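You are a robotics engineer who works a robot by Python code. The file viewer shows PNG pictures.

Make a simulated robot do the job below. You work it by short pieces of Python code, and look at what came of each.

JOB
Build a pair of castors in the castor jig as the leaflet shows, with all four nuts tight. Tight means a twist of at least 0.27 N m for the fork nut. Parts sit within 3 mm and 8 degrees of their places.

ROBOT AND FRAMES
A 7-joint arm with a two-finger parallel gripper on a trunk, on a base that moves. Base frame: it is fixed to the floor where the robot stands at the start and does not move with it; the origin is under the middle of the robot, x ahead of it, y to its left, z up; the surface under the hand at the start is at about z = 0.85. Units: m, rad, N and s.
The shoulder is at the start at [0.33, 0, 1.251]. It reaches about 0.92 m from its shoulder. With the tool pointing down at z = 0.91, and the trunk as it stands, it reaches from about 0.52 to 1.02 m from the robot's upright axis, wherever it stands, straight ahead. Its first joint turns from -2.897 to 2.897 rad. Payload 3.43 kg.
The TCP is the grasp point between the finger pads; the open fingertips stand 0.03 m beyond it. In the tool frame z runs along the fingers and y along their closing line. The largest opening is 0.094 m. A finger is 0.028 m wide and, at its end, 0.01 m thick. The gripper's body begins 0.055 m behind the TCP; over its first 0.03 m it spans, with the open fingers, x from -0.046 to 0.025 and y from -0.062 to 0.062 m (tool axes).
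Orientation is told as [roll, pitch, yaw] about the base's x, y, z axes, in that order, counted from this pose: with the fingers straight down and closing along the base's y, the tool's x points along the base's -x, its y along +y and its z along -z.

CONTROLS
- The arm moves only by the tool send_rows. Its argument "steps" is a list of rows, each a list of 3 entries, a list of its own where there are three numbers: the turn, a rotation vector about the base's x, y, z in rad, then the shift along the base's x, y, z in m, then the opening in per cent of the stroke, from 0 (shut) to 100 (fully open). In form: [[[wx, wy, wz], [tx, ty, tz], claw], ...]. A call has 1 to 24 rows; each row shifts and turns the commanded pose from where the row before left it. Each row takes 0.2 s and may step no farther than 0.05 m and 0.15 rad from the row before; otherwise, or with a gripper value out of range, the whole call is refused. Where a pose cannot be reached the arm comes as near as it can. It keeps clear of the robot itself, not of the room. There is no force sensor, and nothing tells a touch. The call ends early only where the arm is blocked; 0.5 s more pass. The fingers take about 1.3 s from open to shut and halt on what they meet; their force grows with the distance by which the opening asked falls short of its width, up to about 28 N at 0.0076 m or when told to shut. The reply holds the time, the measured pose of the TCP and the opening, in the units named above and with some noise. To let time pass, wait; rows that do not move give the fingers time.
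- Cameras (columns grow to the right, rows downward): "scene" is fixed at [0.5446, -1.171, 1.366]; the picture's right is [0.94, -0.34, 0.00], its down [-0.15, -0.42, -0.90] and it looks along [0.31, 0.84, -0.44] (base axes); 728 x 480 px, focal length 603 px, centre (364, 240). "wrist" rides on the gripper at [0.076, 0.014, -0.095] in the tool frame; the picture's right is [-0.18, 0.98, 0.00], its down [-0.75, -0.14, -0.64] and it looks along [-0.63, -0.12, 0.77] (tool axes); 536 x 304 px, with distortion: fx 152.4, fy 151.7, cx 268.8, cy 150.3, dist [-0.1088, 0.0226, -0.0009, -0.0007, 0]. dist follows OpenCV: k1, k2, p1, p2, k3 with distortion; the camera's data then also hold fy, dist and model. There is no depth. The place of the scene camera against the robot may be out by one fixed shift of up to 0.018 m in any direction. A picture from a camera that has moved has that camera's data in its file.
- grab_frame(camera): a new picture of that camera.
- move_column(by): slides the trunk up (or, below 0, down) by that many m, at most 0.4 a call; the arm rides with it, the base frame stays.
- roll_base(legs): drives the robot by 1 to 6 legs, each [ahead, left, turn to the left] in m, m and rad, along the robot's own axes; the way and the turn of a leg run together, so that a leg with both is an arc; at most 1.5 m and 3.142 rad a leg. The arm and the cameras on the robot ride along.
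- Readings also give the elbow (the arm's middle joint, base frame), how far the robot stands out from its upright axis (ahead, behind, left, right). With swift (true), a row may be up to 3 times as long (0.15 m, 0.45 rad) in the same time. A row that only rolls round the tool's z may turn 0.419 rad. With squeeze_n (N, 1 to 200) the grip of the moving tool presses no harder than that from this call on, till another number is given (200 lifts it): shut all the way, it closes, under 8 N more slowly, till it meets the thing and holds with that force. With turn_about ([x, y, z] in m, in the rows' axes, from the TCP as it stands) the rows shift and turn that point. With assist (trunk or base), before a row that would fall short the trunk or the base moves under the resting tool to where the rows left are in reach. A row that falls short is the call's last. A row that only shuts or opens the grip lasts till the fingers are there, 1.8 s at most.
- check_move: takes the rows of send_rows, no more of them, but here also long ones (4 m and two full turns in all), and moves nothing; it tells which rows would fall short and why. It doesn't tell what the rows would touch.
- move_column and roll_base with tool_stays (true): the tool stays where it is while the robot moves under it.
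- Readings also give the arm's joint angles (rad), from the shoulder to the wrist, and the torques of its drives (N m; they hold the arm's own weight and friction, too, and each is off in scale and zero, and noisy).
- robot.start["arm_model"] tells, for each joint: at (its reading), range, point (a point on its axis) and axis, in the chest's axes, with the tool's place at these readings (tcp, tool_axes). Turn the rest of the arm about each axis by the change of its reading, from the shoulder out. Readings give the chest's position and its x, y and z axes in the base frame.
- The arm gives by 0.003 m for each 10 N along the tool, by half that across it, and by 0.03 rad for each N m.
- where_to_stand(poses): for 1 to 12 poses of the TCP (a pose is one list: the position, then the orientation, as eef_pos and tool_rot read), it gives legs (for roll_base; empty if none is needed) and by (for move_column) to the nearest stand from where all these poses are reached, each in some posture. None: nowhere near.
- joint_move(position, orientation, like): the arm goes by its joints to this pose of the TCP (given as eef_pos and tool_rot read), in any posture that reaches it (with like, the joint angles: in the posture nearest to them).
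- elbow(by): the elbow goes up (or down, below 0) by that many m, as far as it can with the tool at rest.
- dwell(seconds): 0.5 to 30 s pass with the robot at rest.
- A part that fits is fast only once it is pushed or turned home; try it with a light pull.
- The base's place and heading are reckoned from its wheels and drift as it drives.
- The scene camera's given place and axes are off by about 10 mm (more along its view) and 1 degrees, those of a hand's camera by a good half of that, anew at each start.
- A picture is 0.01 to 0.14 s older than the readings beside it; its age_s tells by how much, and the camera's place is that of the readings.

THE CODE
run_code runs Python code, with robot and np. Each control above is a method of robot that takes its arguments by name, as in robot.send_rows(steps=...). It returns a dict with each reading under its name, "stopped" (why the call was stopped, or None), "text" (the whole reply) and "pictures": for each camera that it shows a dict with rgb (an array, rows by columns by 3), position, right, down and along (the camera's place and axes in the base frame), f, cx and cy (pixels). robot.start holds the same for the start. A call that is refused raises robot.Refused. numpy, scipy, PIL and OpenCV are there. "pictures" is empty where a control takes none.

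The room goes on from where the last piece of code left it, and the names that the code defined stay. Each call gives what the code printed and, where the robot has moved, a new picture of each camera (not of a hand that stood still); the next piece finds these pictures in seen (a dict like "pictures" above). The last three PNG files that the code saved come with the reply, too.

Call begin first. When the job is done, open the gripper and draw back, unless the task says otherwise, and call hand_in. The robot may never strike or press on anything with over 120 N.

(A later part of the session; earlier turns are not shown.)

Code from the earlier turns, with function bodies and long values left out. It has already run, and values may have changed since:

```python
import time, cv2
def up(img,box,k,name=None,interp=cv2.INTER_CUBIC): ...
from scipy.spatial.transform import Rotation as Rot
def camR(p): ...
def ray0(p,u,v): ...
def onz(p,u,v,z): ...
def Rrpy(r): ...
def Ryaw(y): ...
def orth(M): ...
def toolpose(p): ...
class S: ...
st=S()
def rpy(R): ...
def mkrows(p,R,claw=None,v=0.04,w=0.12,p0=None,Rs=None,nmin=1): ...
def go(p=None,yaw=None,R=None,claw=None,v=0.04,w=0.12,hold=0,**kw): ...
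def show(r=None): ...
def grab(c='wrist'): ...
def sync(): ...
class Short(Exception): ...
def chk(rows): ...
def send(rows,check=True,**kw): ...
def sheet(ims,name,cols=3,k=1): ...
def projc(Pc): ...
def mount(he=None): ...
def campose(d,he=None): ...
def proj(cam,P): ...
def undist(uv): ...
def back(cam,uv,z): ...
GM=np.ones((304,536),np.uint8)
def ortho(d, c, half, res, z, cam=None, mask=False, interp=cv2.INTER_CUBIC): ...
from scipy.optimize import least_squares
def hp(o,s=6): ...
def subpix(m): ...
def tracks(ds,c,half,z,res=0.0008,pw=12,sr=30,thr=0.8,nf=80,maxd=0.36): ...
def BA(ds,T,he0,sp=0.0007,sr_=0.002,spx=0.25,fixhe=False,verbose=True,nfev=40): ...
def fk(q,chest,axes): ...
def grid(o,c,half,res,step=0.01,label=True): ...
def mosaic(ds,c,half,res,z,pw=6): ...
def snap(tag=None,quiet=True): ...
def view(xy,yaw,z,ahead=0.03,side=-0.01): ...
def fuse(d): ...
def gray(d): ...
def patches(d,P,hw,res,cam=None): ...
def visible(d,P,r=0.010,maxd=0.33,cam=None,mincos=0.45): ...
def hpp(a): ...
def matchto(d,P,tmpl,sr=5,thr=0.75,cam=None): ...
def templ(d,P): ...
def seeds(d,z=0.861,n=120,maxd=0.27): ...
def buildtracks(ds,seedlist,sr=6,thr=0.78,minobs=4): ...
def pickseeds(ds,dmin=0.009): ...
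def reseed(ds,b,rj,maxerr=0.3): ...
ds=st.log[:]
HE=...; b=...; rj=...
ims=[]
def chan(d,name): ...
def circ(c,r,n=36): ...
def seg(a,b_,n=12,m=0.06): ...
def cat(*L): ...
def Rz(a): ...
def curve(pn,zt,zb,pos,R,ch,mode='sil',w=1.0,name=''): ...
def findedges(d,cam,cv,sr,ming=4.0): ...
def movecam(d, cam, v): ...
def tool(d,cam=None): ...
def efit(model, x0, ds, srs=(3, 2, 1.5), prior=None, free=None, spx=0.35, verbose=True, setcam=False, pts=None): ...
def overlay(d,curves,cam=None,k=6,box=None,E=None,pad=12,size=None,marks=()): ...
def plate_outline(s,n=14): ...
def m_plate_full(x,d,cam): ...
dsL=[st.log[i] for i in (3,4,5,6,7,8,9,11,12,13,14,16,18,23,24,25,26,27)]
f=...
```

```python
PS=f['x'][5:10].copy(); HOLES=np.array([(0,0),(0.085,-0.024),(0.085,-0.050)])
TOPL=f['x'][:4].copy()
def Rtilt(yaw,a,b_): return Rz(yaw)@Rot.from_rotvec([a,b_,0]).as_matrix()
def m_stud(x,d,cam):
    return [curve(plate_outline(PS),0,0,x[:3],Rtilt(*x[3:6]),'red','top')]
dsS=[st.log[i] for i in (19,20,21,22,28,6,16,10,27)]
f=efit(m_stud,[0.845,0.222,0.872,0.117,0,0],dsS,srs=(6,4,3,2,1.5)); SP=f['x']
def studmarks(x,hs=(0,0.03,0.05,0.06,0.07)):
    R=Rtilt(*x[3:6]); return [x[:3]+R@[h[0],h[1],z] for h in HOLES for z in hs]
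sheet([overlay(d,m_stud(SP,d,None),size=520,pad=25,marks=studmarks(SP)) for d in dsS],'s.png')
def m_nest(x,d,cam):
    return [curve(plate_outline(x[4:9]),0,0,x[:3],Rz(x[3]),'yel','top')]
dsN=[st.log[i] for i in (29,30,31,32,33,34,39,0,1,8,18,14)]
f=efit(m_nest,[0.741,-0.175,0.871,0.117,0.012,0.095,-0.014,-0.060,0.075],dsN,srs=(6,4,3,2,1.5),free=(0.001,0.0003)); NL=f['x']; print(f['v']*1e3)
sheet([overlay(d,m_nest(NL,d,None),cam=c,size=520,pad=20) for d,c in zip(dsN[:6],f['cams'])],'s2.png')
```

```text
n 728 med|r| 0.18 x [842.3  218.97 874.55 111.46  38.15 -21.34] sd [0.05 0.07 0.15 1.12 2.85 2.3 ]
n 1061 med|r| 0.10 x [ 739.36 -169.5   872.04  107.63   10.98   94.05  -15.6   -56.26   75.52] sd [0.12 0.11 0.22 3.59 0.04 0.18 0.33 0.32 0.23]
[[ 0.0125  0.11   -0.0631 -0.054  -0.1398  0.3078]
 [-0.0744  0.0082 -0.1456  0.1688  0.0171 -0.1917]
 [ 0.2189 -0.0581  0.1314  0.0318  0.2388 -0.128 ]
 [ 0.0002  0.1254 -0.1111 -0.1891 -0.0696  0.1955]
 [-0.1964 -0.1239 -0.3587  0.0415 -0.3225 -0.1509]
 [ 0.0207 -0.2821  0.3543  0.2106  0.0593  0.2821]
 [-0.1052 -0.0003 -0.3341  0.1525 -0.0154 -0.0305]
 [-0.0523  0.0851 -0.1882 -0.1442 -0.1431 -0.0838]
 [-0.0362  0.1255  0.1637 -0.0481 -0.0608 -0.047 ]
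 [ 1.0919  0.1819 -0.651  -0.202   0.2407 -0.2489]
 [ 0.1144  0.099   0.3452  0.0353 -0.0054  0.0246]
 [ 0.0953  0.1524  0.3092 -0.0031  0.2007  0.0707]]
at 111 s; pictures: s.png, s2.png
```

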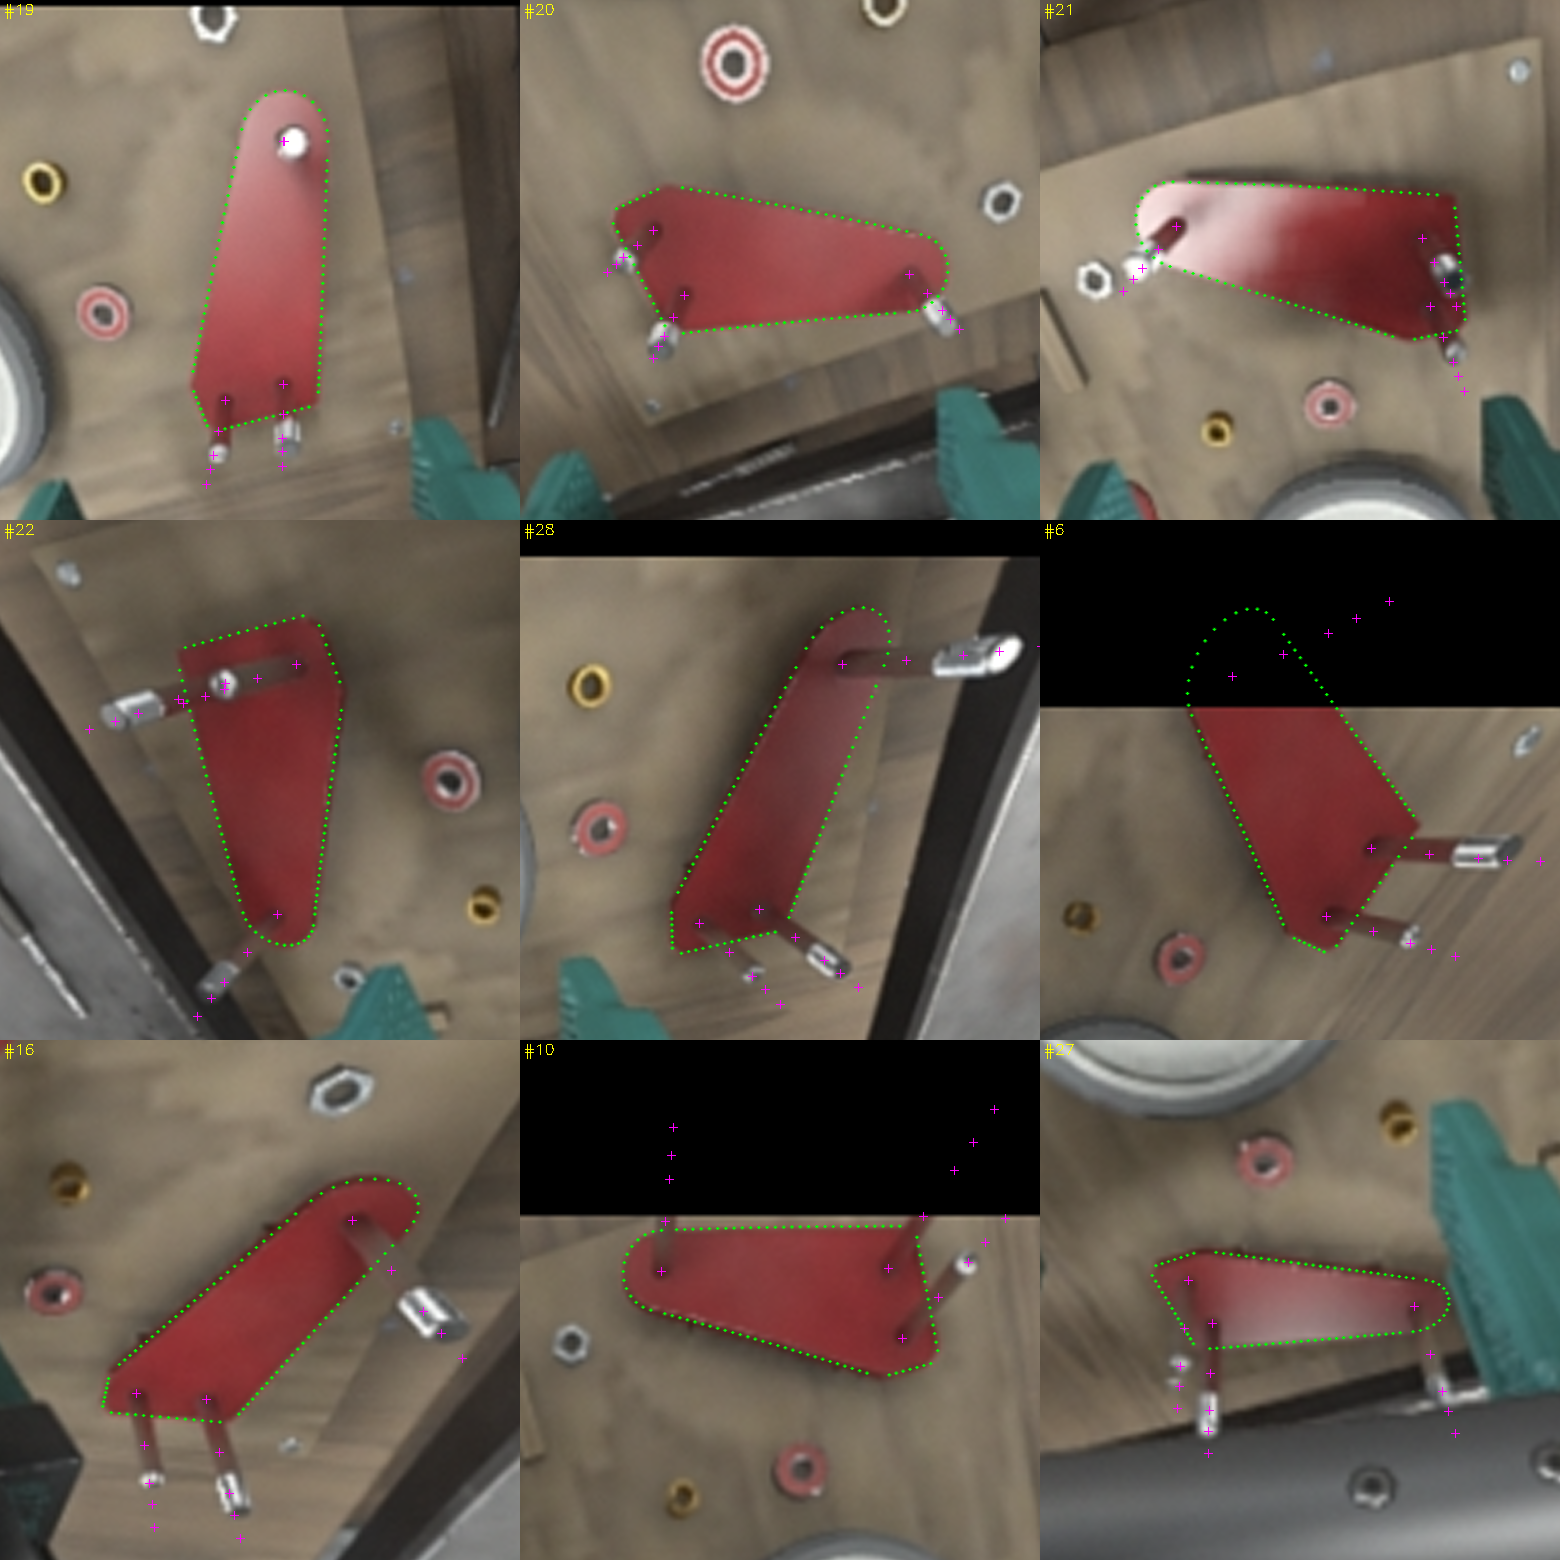

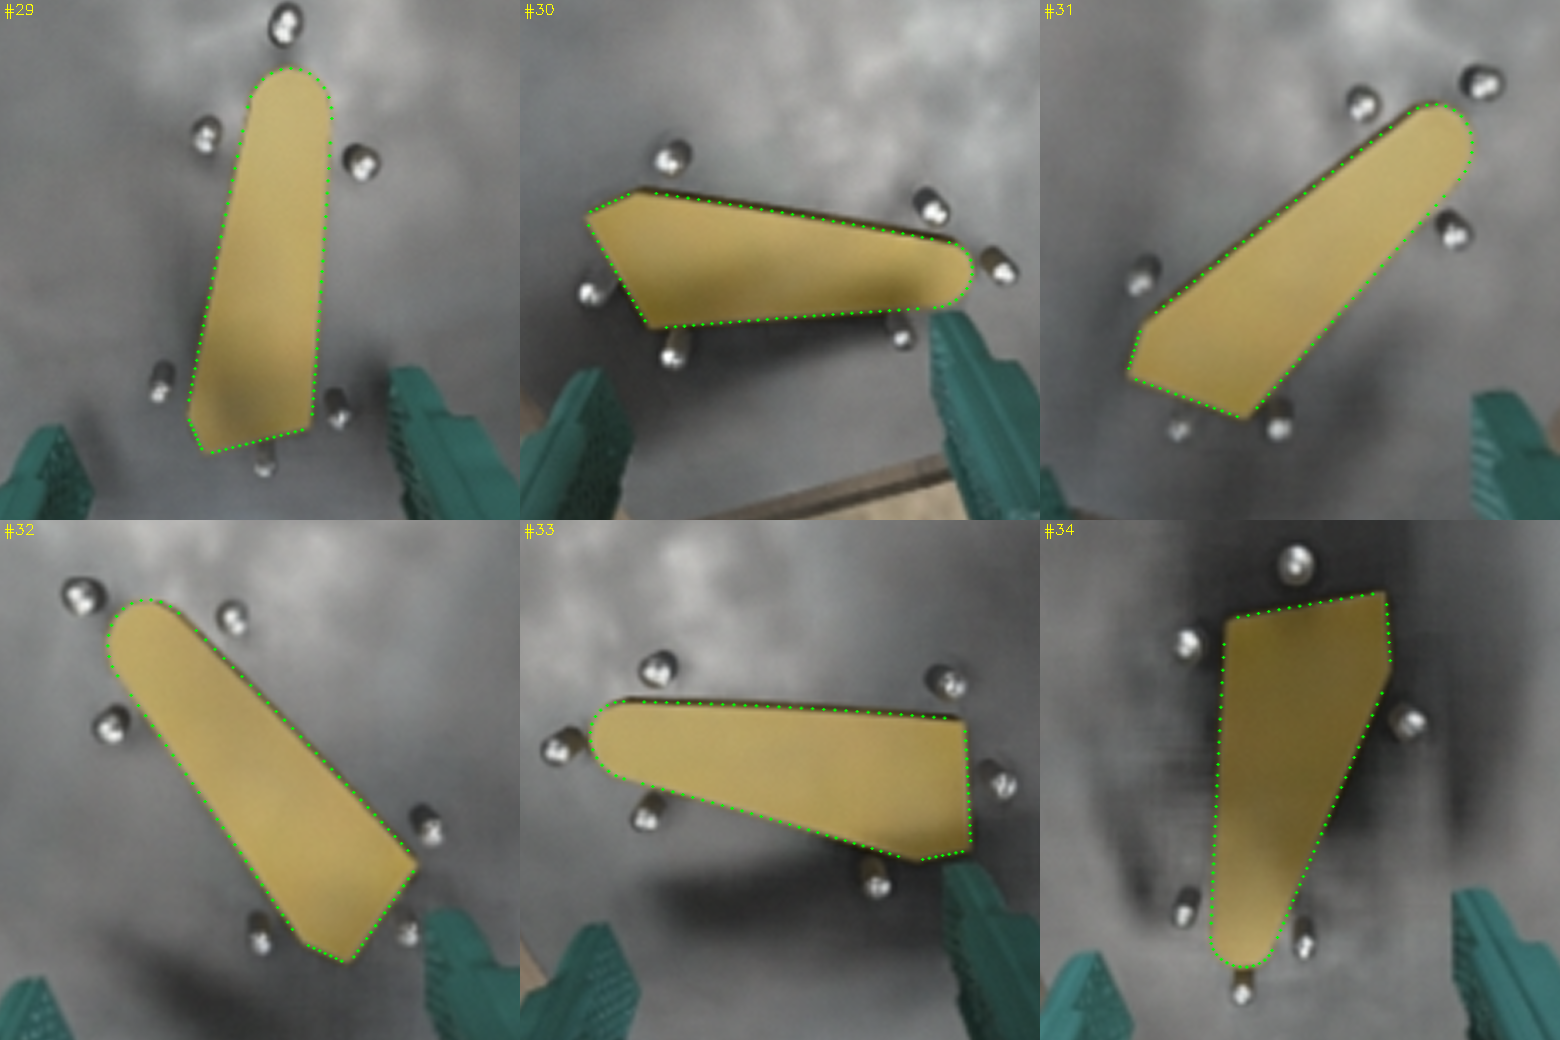

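```python
def inset(pn,dl): return pn[0]-dl*pn[1],pn[1]
def padline(dl):
    p,n=inset(plate_outline(PS),dl); k=np.ones(len(p),bool); k[[41,42,48,49,50,62,63,64]]=False
    return p[k],n[k]
def m_nest(x,d,cam): return [curve(padline(x[4]),0,0,x[:3],Rz(x[3]),'yel','top')]
f=efit(m_nest,[0.7394,-0.1695,0.872,0.11,0.0038],dsN,srs=(3,2,1.5),free=(0.001,0.0003)); NL=f['x']
for d,c in zip(dsN,f['cams']): d['cam']=c
def drawxy(o,c,half,res,P,col=(0,255,0),r=1):
    hx,hy=(half,half) if np.isscalar(half) else half
    for p in P: cv2.circle(o,(int(round(((c[1]+hy-p[1])/res-.5)*16)),int(round(((c[0]+hx-p[0])/res-.5)*16))),int(r*16),col,-1,cv2.LINE_AA,4)
    return o
ims=[]; c=(0.781,-0.19); half=(0.075,0.05); res=0.00015
for z in (0.868,0.876,0.882):
    a=np.mean([ortho(d,c,half,res,z).astype(float) for d in dsN[:6]],0).astype(np.uint8)
    a=np.median([ortho(d,c,half,res,z).astype(float) for d in dsN[:6]],0).astype(np.uint8)
    drawxy(a,c,half,res,curve(inset(plate_outline(PS),0.0007),0,0,NL[:3],Rz(NL[3]),'')['Pt'],(255,0,0))
    ims.append(grid(a,c,half,res))
sheet(ims,'s.png')
```

```text
n 966 med|r| 0.15 x [ 739.05 -169.52  872.52  125.68    4.29] sd [0.1  0.11 0.18 0.75 0.03]
at 111 s; pictures: none, as the robot has not moved
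```

View /workdir/runs/start0/s.png

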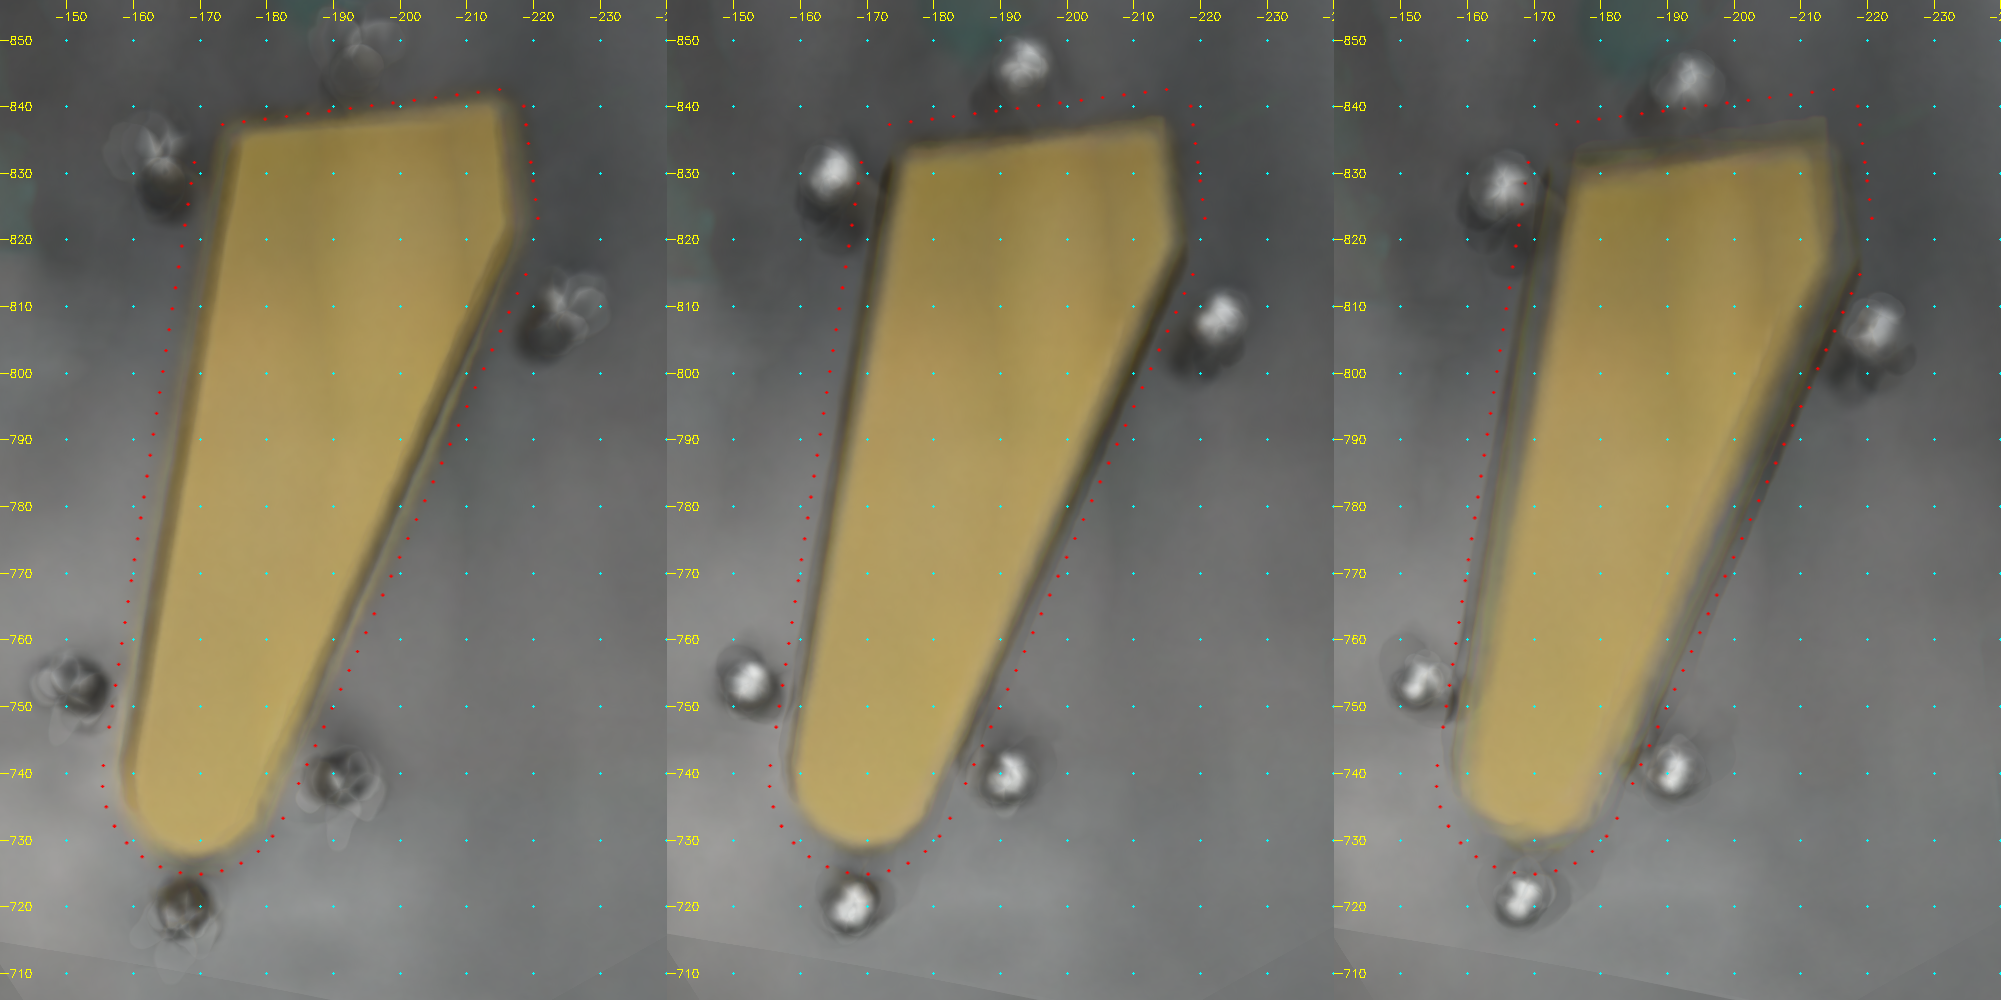

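```python
def cyl(c,r,z0,z1,cam,ch,n=6,w=1.0,ax=np.array([0,0,1.]),**kw):
    c=np.array([c[0],c[1],c[2] if len(c)>2 else 0.]); v=cam[0]-c; v=v-ax*(v@ax); D=np.linalg.norm(v); v/=D; s=np.cross(ax,v)
    ca=min(r/D,0.99); sa=np.sqrt(1-ca*ca); P=[];N=[]
    for sg in (1,-1):
        nn=ca*v+sg*sa*s
        for z in np.linspace(z0,z1,n): P.append(c+r*nn+z*ax); N.append(nn)
    P=np.array(P); return dict(Pt=P,Pb=P,N=np.array(N),T=np.tile(ax,(len(P),1)),ch=ch,mode='top',w=w,name='cyl',**kw)
I3=np.eye(3)
pins0=np.array([(719.8,-167.7),(752.8,-152.3),(739,-190.8),(829,-164.5),(806.5,-222),(845.5,-193)])*1e-3
def m_pins(x,d,cam):
    cs=[]
    for p in x[2:].reshape(6,2):
        cs.append(cyl(p,x[0],x[1]+0.001,0.874,cam,'D',n=5)); cs.append(curve(circ(p,x[0],16),x[1],x[1],0,I3,'D','near'))
    return cs
f=efit(m_pins,np.r_[0.004,0.864,pins0.ravel()],dsN[:7],srs=(2,1.5,1.5)); PINS=f['x'][2:].reshape(6,2)
sheet([overlay(d,m_pins(f['x'],d,campose(d)),size=520,pad=6) for d in dsN[:6]],'s2.png')
dense=plate_outline(PS,200)
def clear(x,pins):
    q=(pins-x[:2])@Rz(x[2])[:2,:2]; return np.array([((p-dense[0])*dense[1]).sum(1).max() for p in q])
s=least_squares(lambda x:clear(x,PINS)-x[3],[0.739,-0.1695,0.12,0.004],x_scale=[1,1,10,1]); print(s.x*1e3,s.fun*1e3); NESTL=s.x[:3]
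# small parts
def m_ring(ch_o,ch_i):
    def m(x,d,cam):
        p,n=circ((0,0),x[4],16); pos=np.array([x[0],x[1],0])
        return [curve(circ((0,0),x[3],24),x[2],0.861,pos,I3,ch_o,'sil'),curve((p,-n),x[2],x[2],pos,I3,ch_i,'top')]
    return m
def near(xy,n=8,z=0.87,ids=None,r=0.012):
    P=np.array([[xy[0],xy[1],z]]); c=[d for d in (st.log if ids is None else [st.log[i] for i in ids]) if visible(d,P,r)[0]]
    def sc(d):
        cam=campose(d); a=proj(cam,P+[[0,0,0],[1e-3,0,0],[0,1e-3,0]]); return -np.linalg.svd(a[1:]-a[0])[1][1]
    return sorted(c,key=sc)[:n]
parts0={'sp1':(0.701,-0.001),'sp2':(0.673,-0.015),'br1':(0.668,0.064),'br2':(0.888,0.137),'tube':(0.838,0.132),'nut1':(0.673,0.131),'nut2':(0.803,0.204)}
ims=[]
for k,xy in parts0.items():
    for d in near(xy,7): ims.append(grid(ortho(d,xy,0.0165,0.00015,0.868),xy,0.0165,0.00015))
sheet(ims,'s3.png',cols=7)
```

```text
n 567 med|r| 0.16 x [   3.89  864.4   719.98 -167.66  752.97 -152.21  739.14 -190.93  828.55 -164.74  806.68 -222.15  844.13 -192.82] sd [0.03 0.17 0.06 0.05 0.06 0.06 0.05 0.06 0.11 0.08 0.1  0.08 0.2  0.15]
[ 738.9514 -169.4852  111.2061    4.3708] [-0.1832  0.089   0.1279  0.0865  0.0268 -0.147 ]
at 111 s; pictures: s2.png, s3.png
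```

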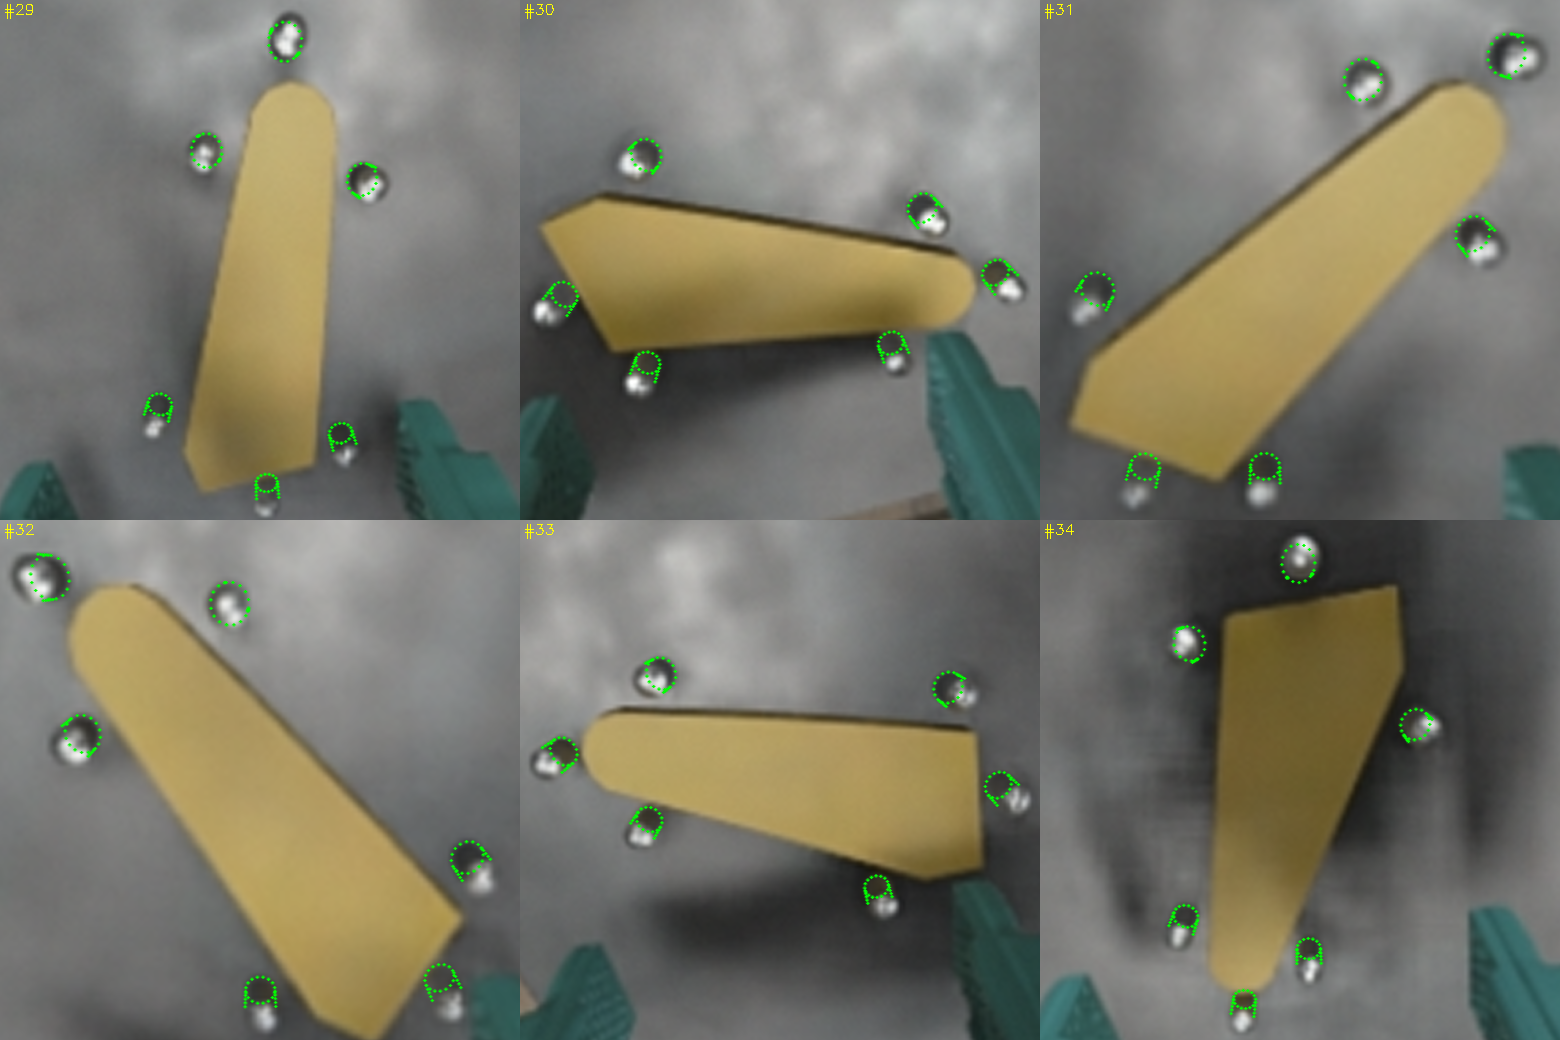

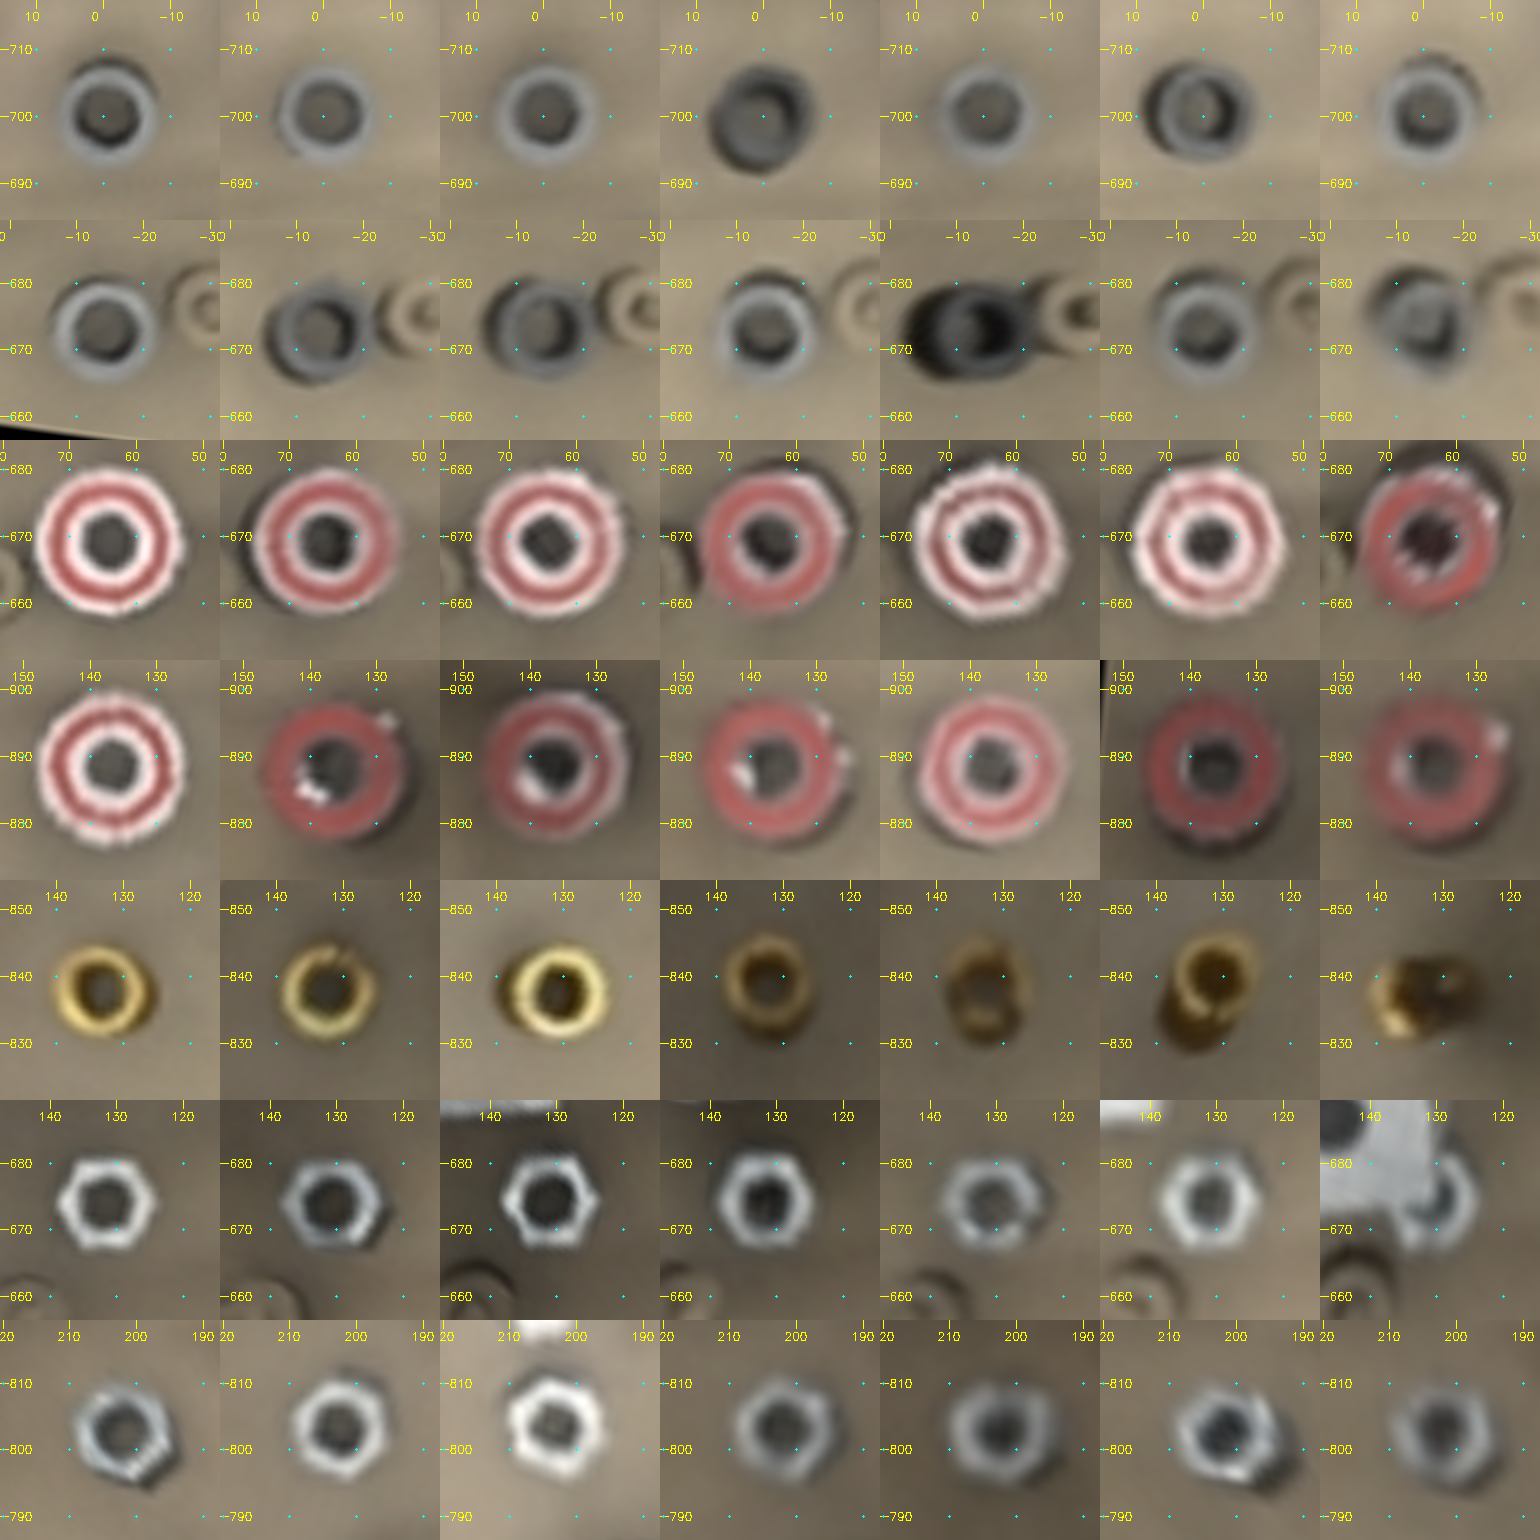

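```python
def hexo(af,a0,n=4):
    r=af/np.sqrt(3); V=[r*np.array([np.cos(a0+np.pi/6+k*np.pi/3),np.sin(a0+np.pi/6+k*np.pi/3)]) for k in range(7)]
    return cat(*[seg(V[k],V[k+1],n,0.2) for k in range(6)])   # a0: direction of a flat's normal
def inner(pn): return pn[0],-pn[1]
def ring_curves(kind,pos,R,ro=None,ri=None,h=None,a0=0):
    # pos: centre of the top face
    if kind=='sp': return [curve(circ((0,0),ro or 0.007,24),0,-(h or 0.008),pos,R,'grey','sil'),curve(inner(circ((0,0),ri or 0.0045,16)),0,0,pos,R,'L','top')]
    if kind=='br': return [curve(circ((0,0),ro or 0.0098,28),0,0,pos,R,'red','top'),curve(inner(circ((0,0),ri or 0.0043,16)),0,0,pos,R,'L','top')]
    if kind=='tube': return [curve(circ((0,0),ro or 0.0062,24),0,-(h or 0.014),pos,R,'yel','sil'),curve(inner(circ((0,0),ri or 0.0042,16)),0,0,pos,R,'L','top')]
    if kind=='nut': return [curve(hexo(2*(ro or 0.0065),a0),0,0,pos,R,'L','top'),curve(inner(circ((0,0),ri or 0.004,16)),0,0,pos,R,'L','top')]
PART={}; ims=[]
ZT=0.861
for k,xy in parts0.items():
    kind=k.rstrip('12'); h0={'sp':0.008,'br':0.007,'tube':0.014,'nut':0.0065}[kind]; ro={'sp':0.007,'br':0.0098,'tube':0.0062,'nut':0.0065}[kind]
    m=lambda x,d,cam:ring_curves(kind,x[:3],I3,x[3],x[4],x[2]-ZT,x[5])
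    dd=near(xy,12); print(k,end=' ')
    f=efit(m,[xy[0],xy[1],ZT+h0,ro,0.0043,{'nut2':-0.3}.get(k,0)],dd,srs=(2,1.5,1,1),prior=[1,1,1,1,1,1 if kind=='nut' else 0]); PART[k]=f['x']
    ims+=[overlay(d,m(f['x'],d,None),size=220,pad=4) for d in dd[:7]]
sheet(ims,'s3.png',cols=7)
dW=near((0.897,0.042),9,z=0.885,r=0.03)
sheet([grid(ortho(d,(0.897,0.042),0.065,0.00025,0.885),(0.897,0.042),0.065,0.00025) for d in dW],'s2.png')
dB=near((0.72,0.15),9,z=0.90,r=0.02)
sheet([grid(ortho(d,(0.72,0.16),0.065,0.00025,0.905),(0.72,0.16),0.065,0.00025) for d in dB],'s1.png'); print([d['id'] for d in dW],[d['id'] for d in dB])
```

```text
sp1 n 461 med|r| 0.17 x [700.27  -0.58 868.77   7.31   4.78   0.  ] sd [0.04 0.04 0.18 0.04 0.04 0.  ]
sp2 n 462 med|r| 0.23 x [672.68 -14.48 869.45   6.89   4.4    0.  ] sd [0.05 0.05 0.13 0.05 0.05 0.  ]
br1 n 528 med|r| 0.16 x [669.    64.14 867.86   9.62   3.85   0.  ] sd [0.04 0.03 0.09 0.03 0.04 0.  ]
br2 n 526 med|r| 0.17 x [888.46 136.68 867.79   9.82   3.89   0.  ] sd [0.04 0.04 0.09 0.03 0.05 0.  ]
tube n 380 med|r| 0.22 x [837.62 132.1  872.79   6.65   3.87   0.  ] sd [0.06 0.05 0.16 0.07 0.05 0.  ]
nut1 n 457 med|r| 0.16 x [673.86 131.21 867.12   6.6    3.89   0.87] sd [ 0.05  0.04  0.1   0.04  0.04 20.62]
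nut2 n 357 med|r| 0.17 x [ 802.94  202.77  866.84    6.72    3.83 -333.31] sd [ 0.05  0.06  0.1   0.04  0.05 26.18]
[27, 12, 22, 28, 7, 13, 19, 11, 3] [23, 24, 18, 5, 25, 7, 15, 10, 14]
at 111 s; pictures: s3.png, s2.png, s1.png
```

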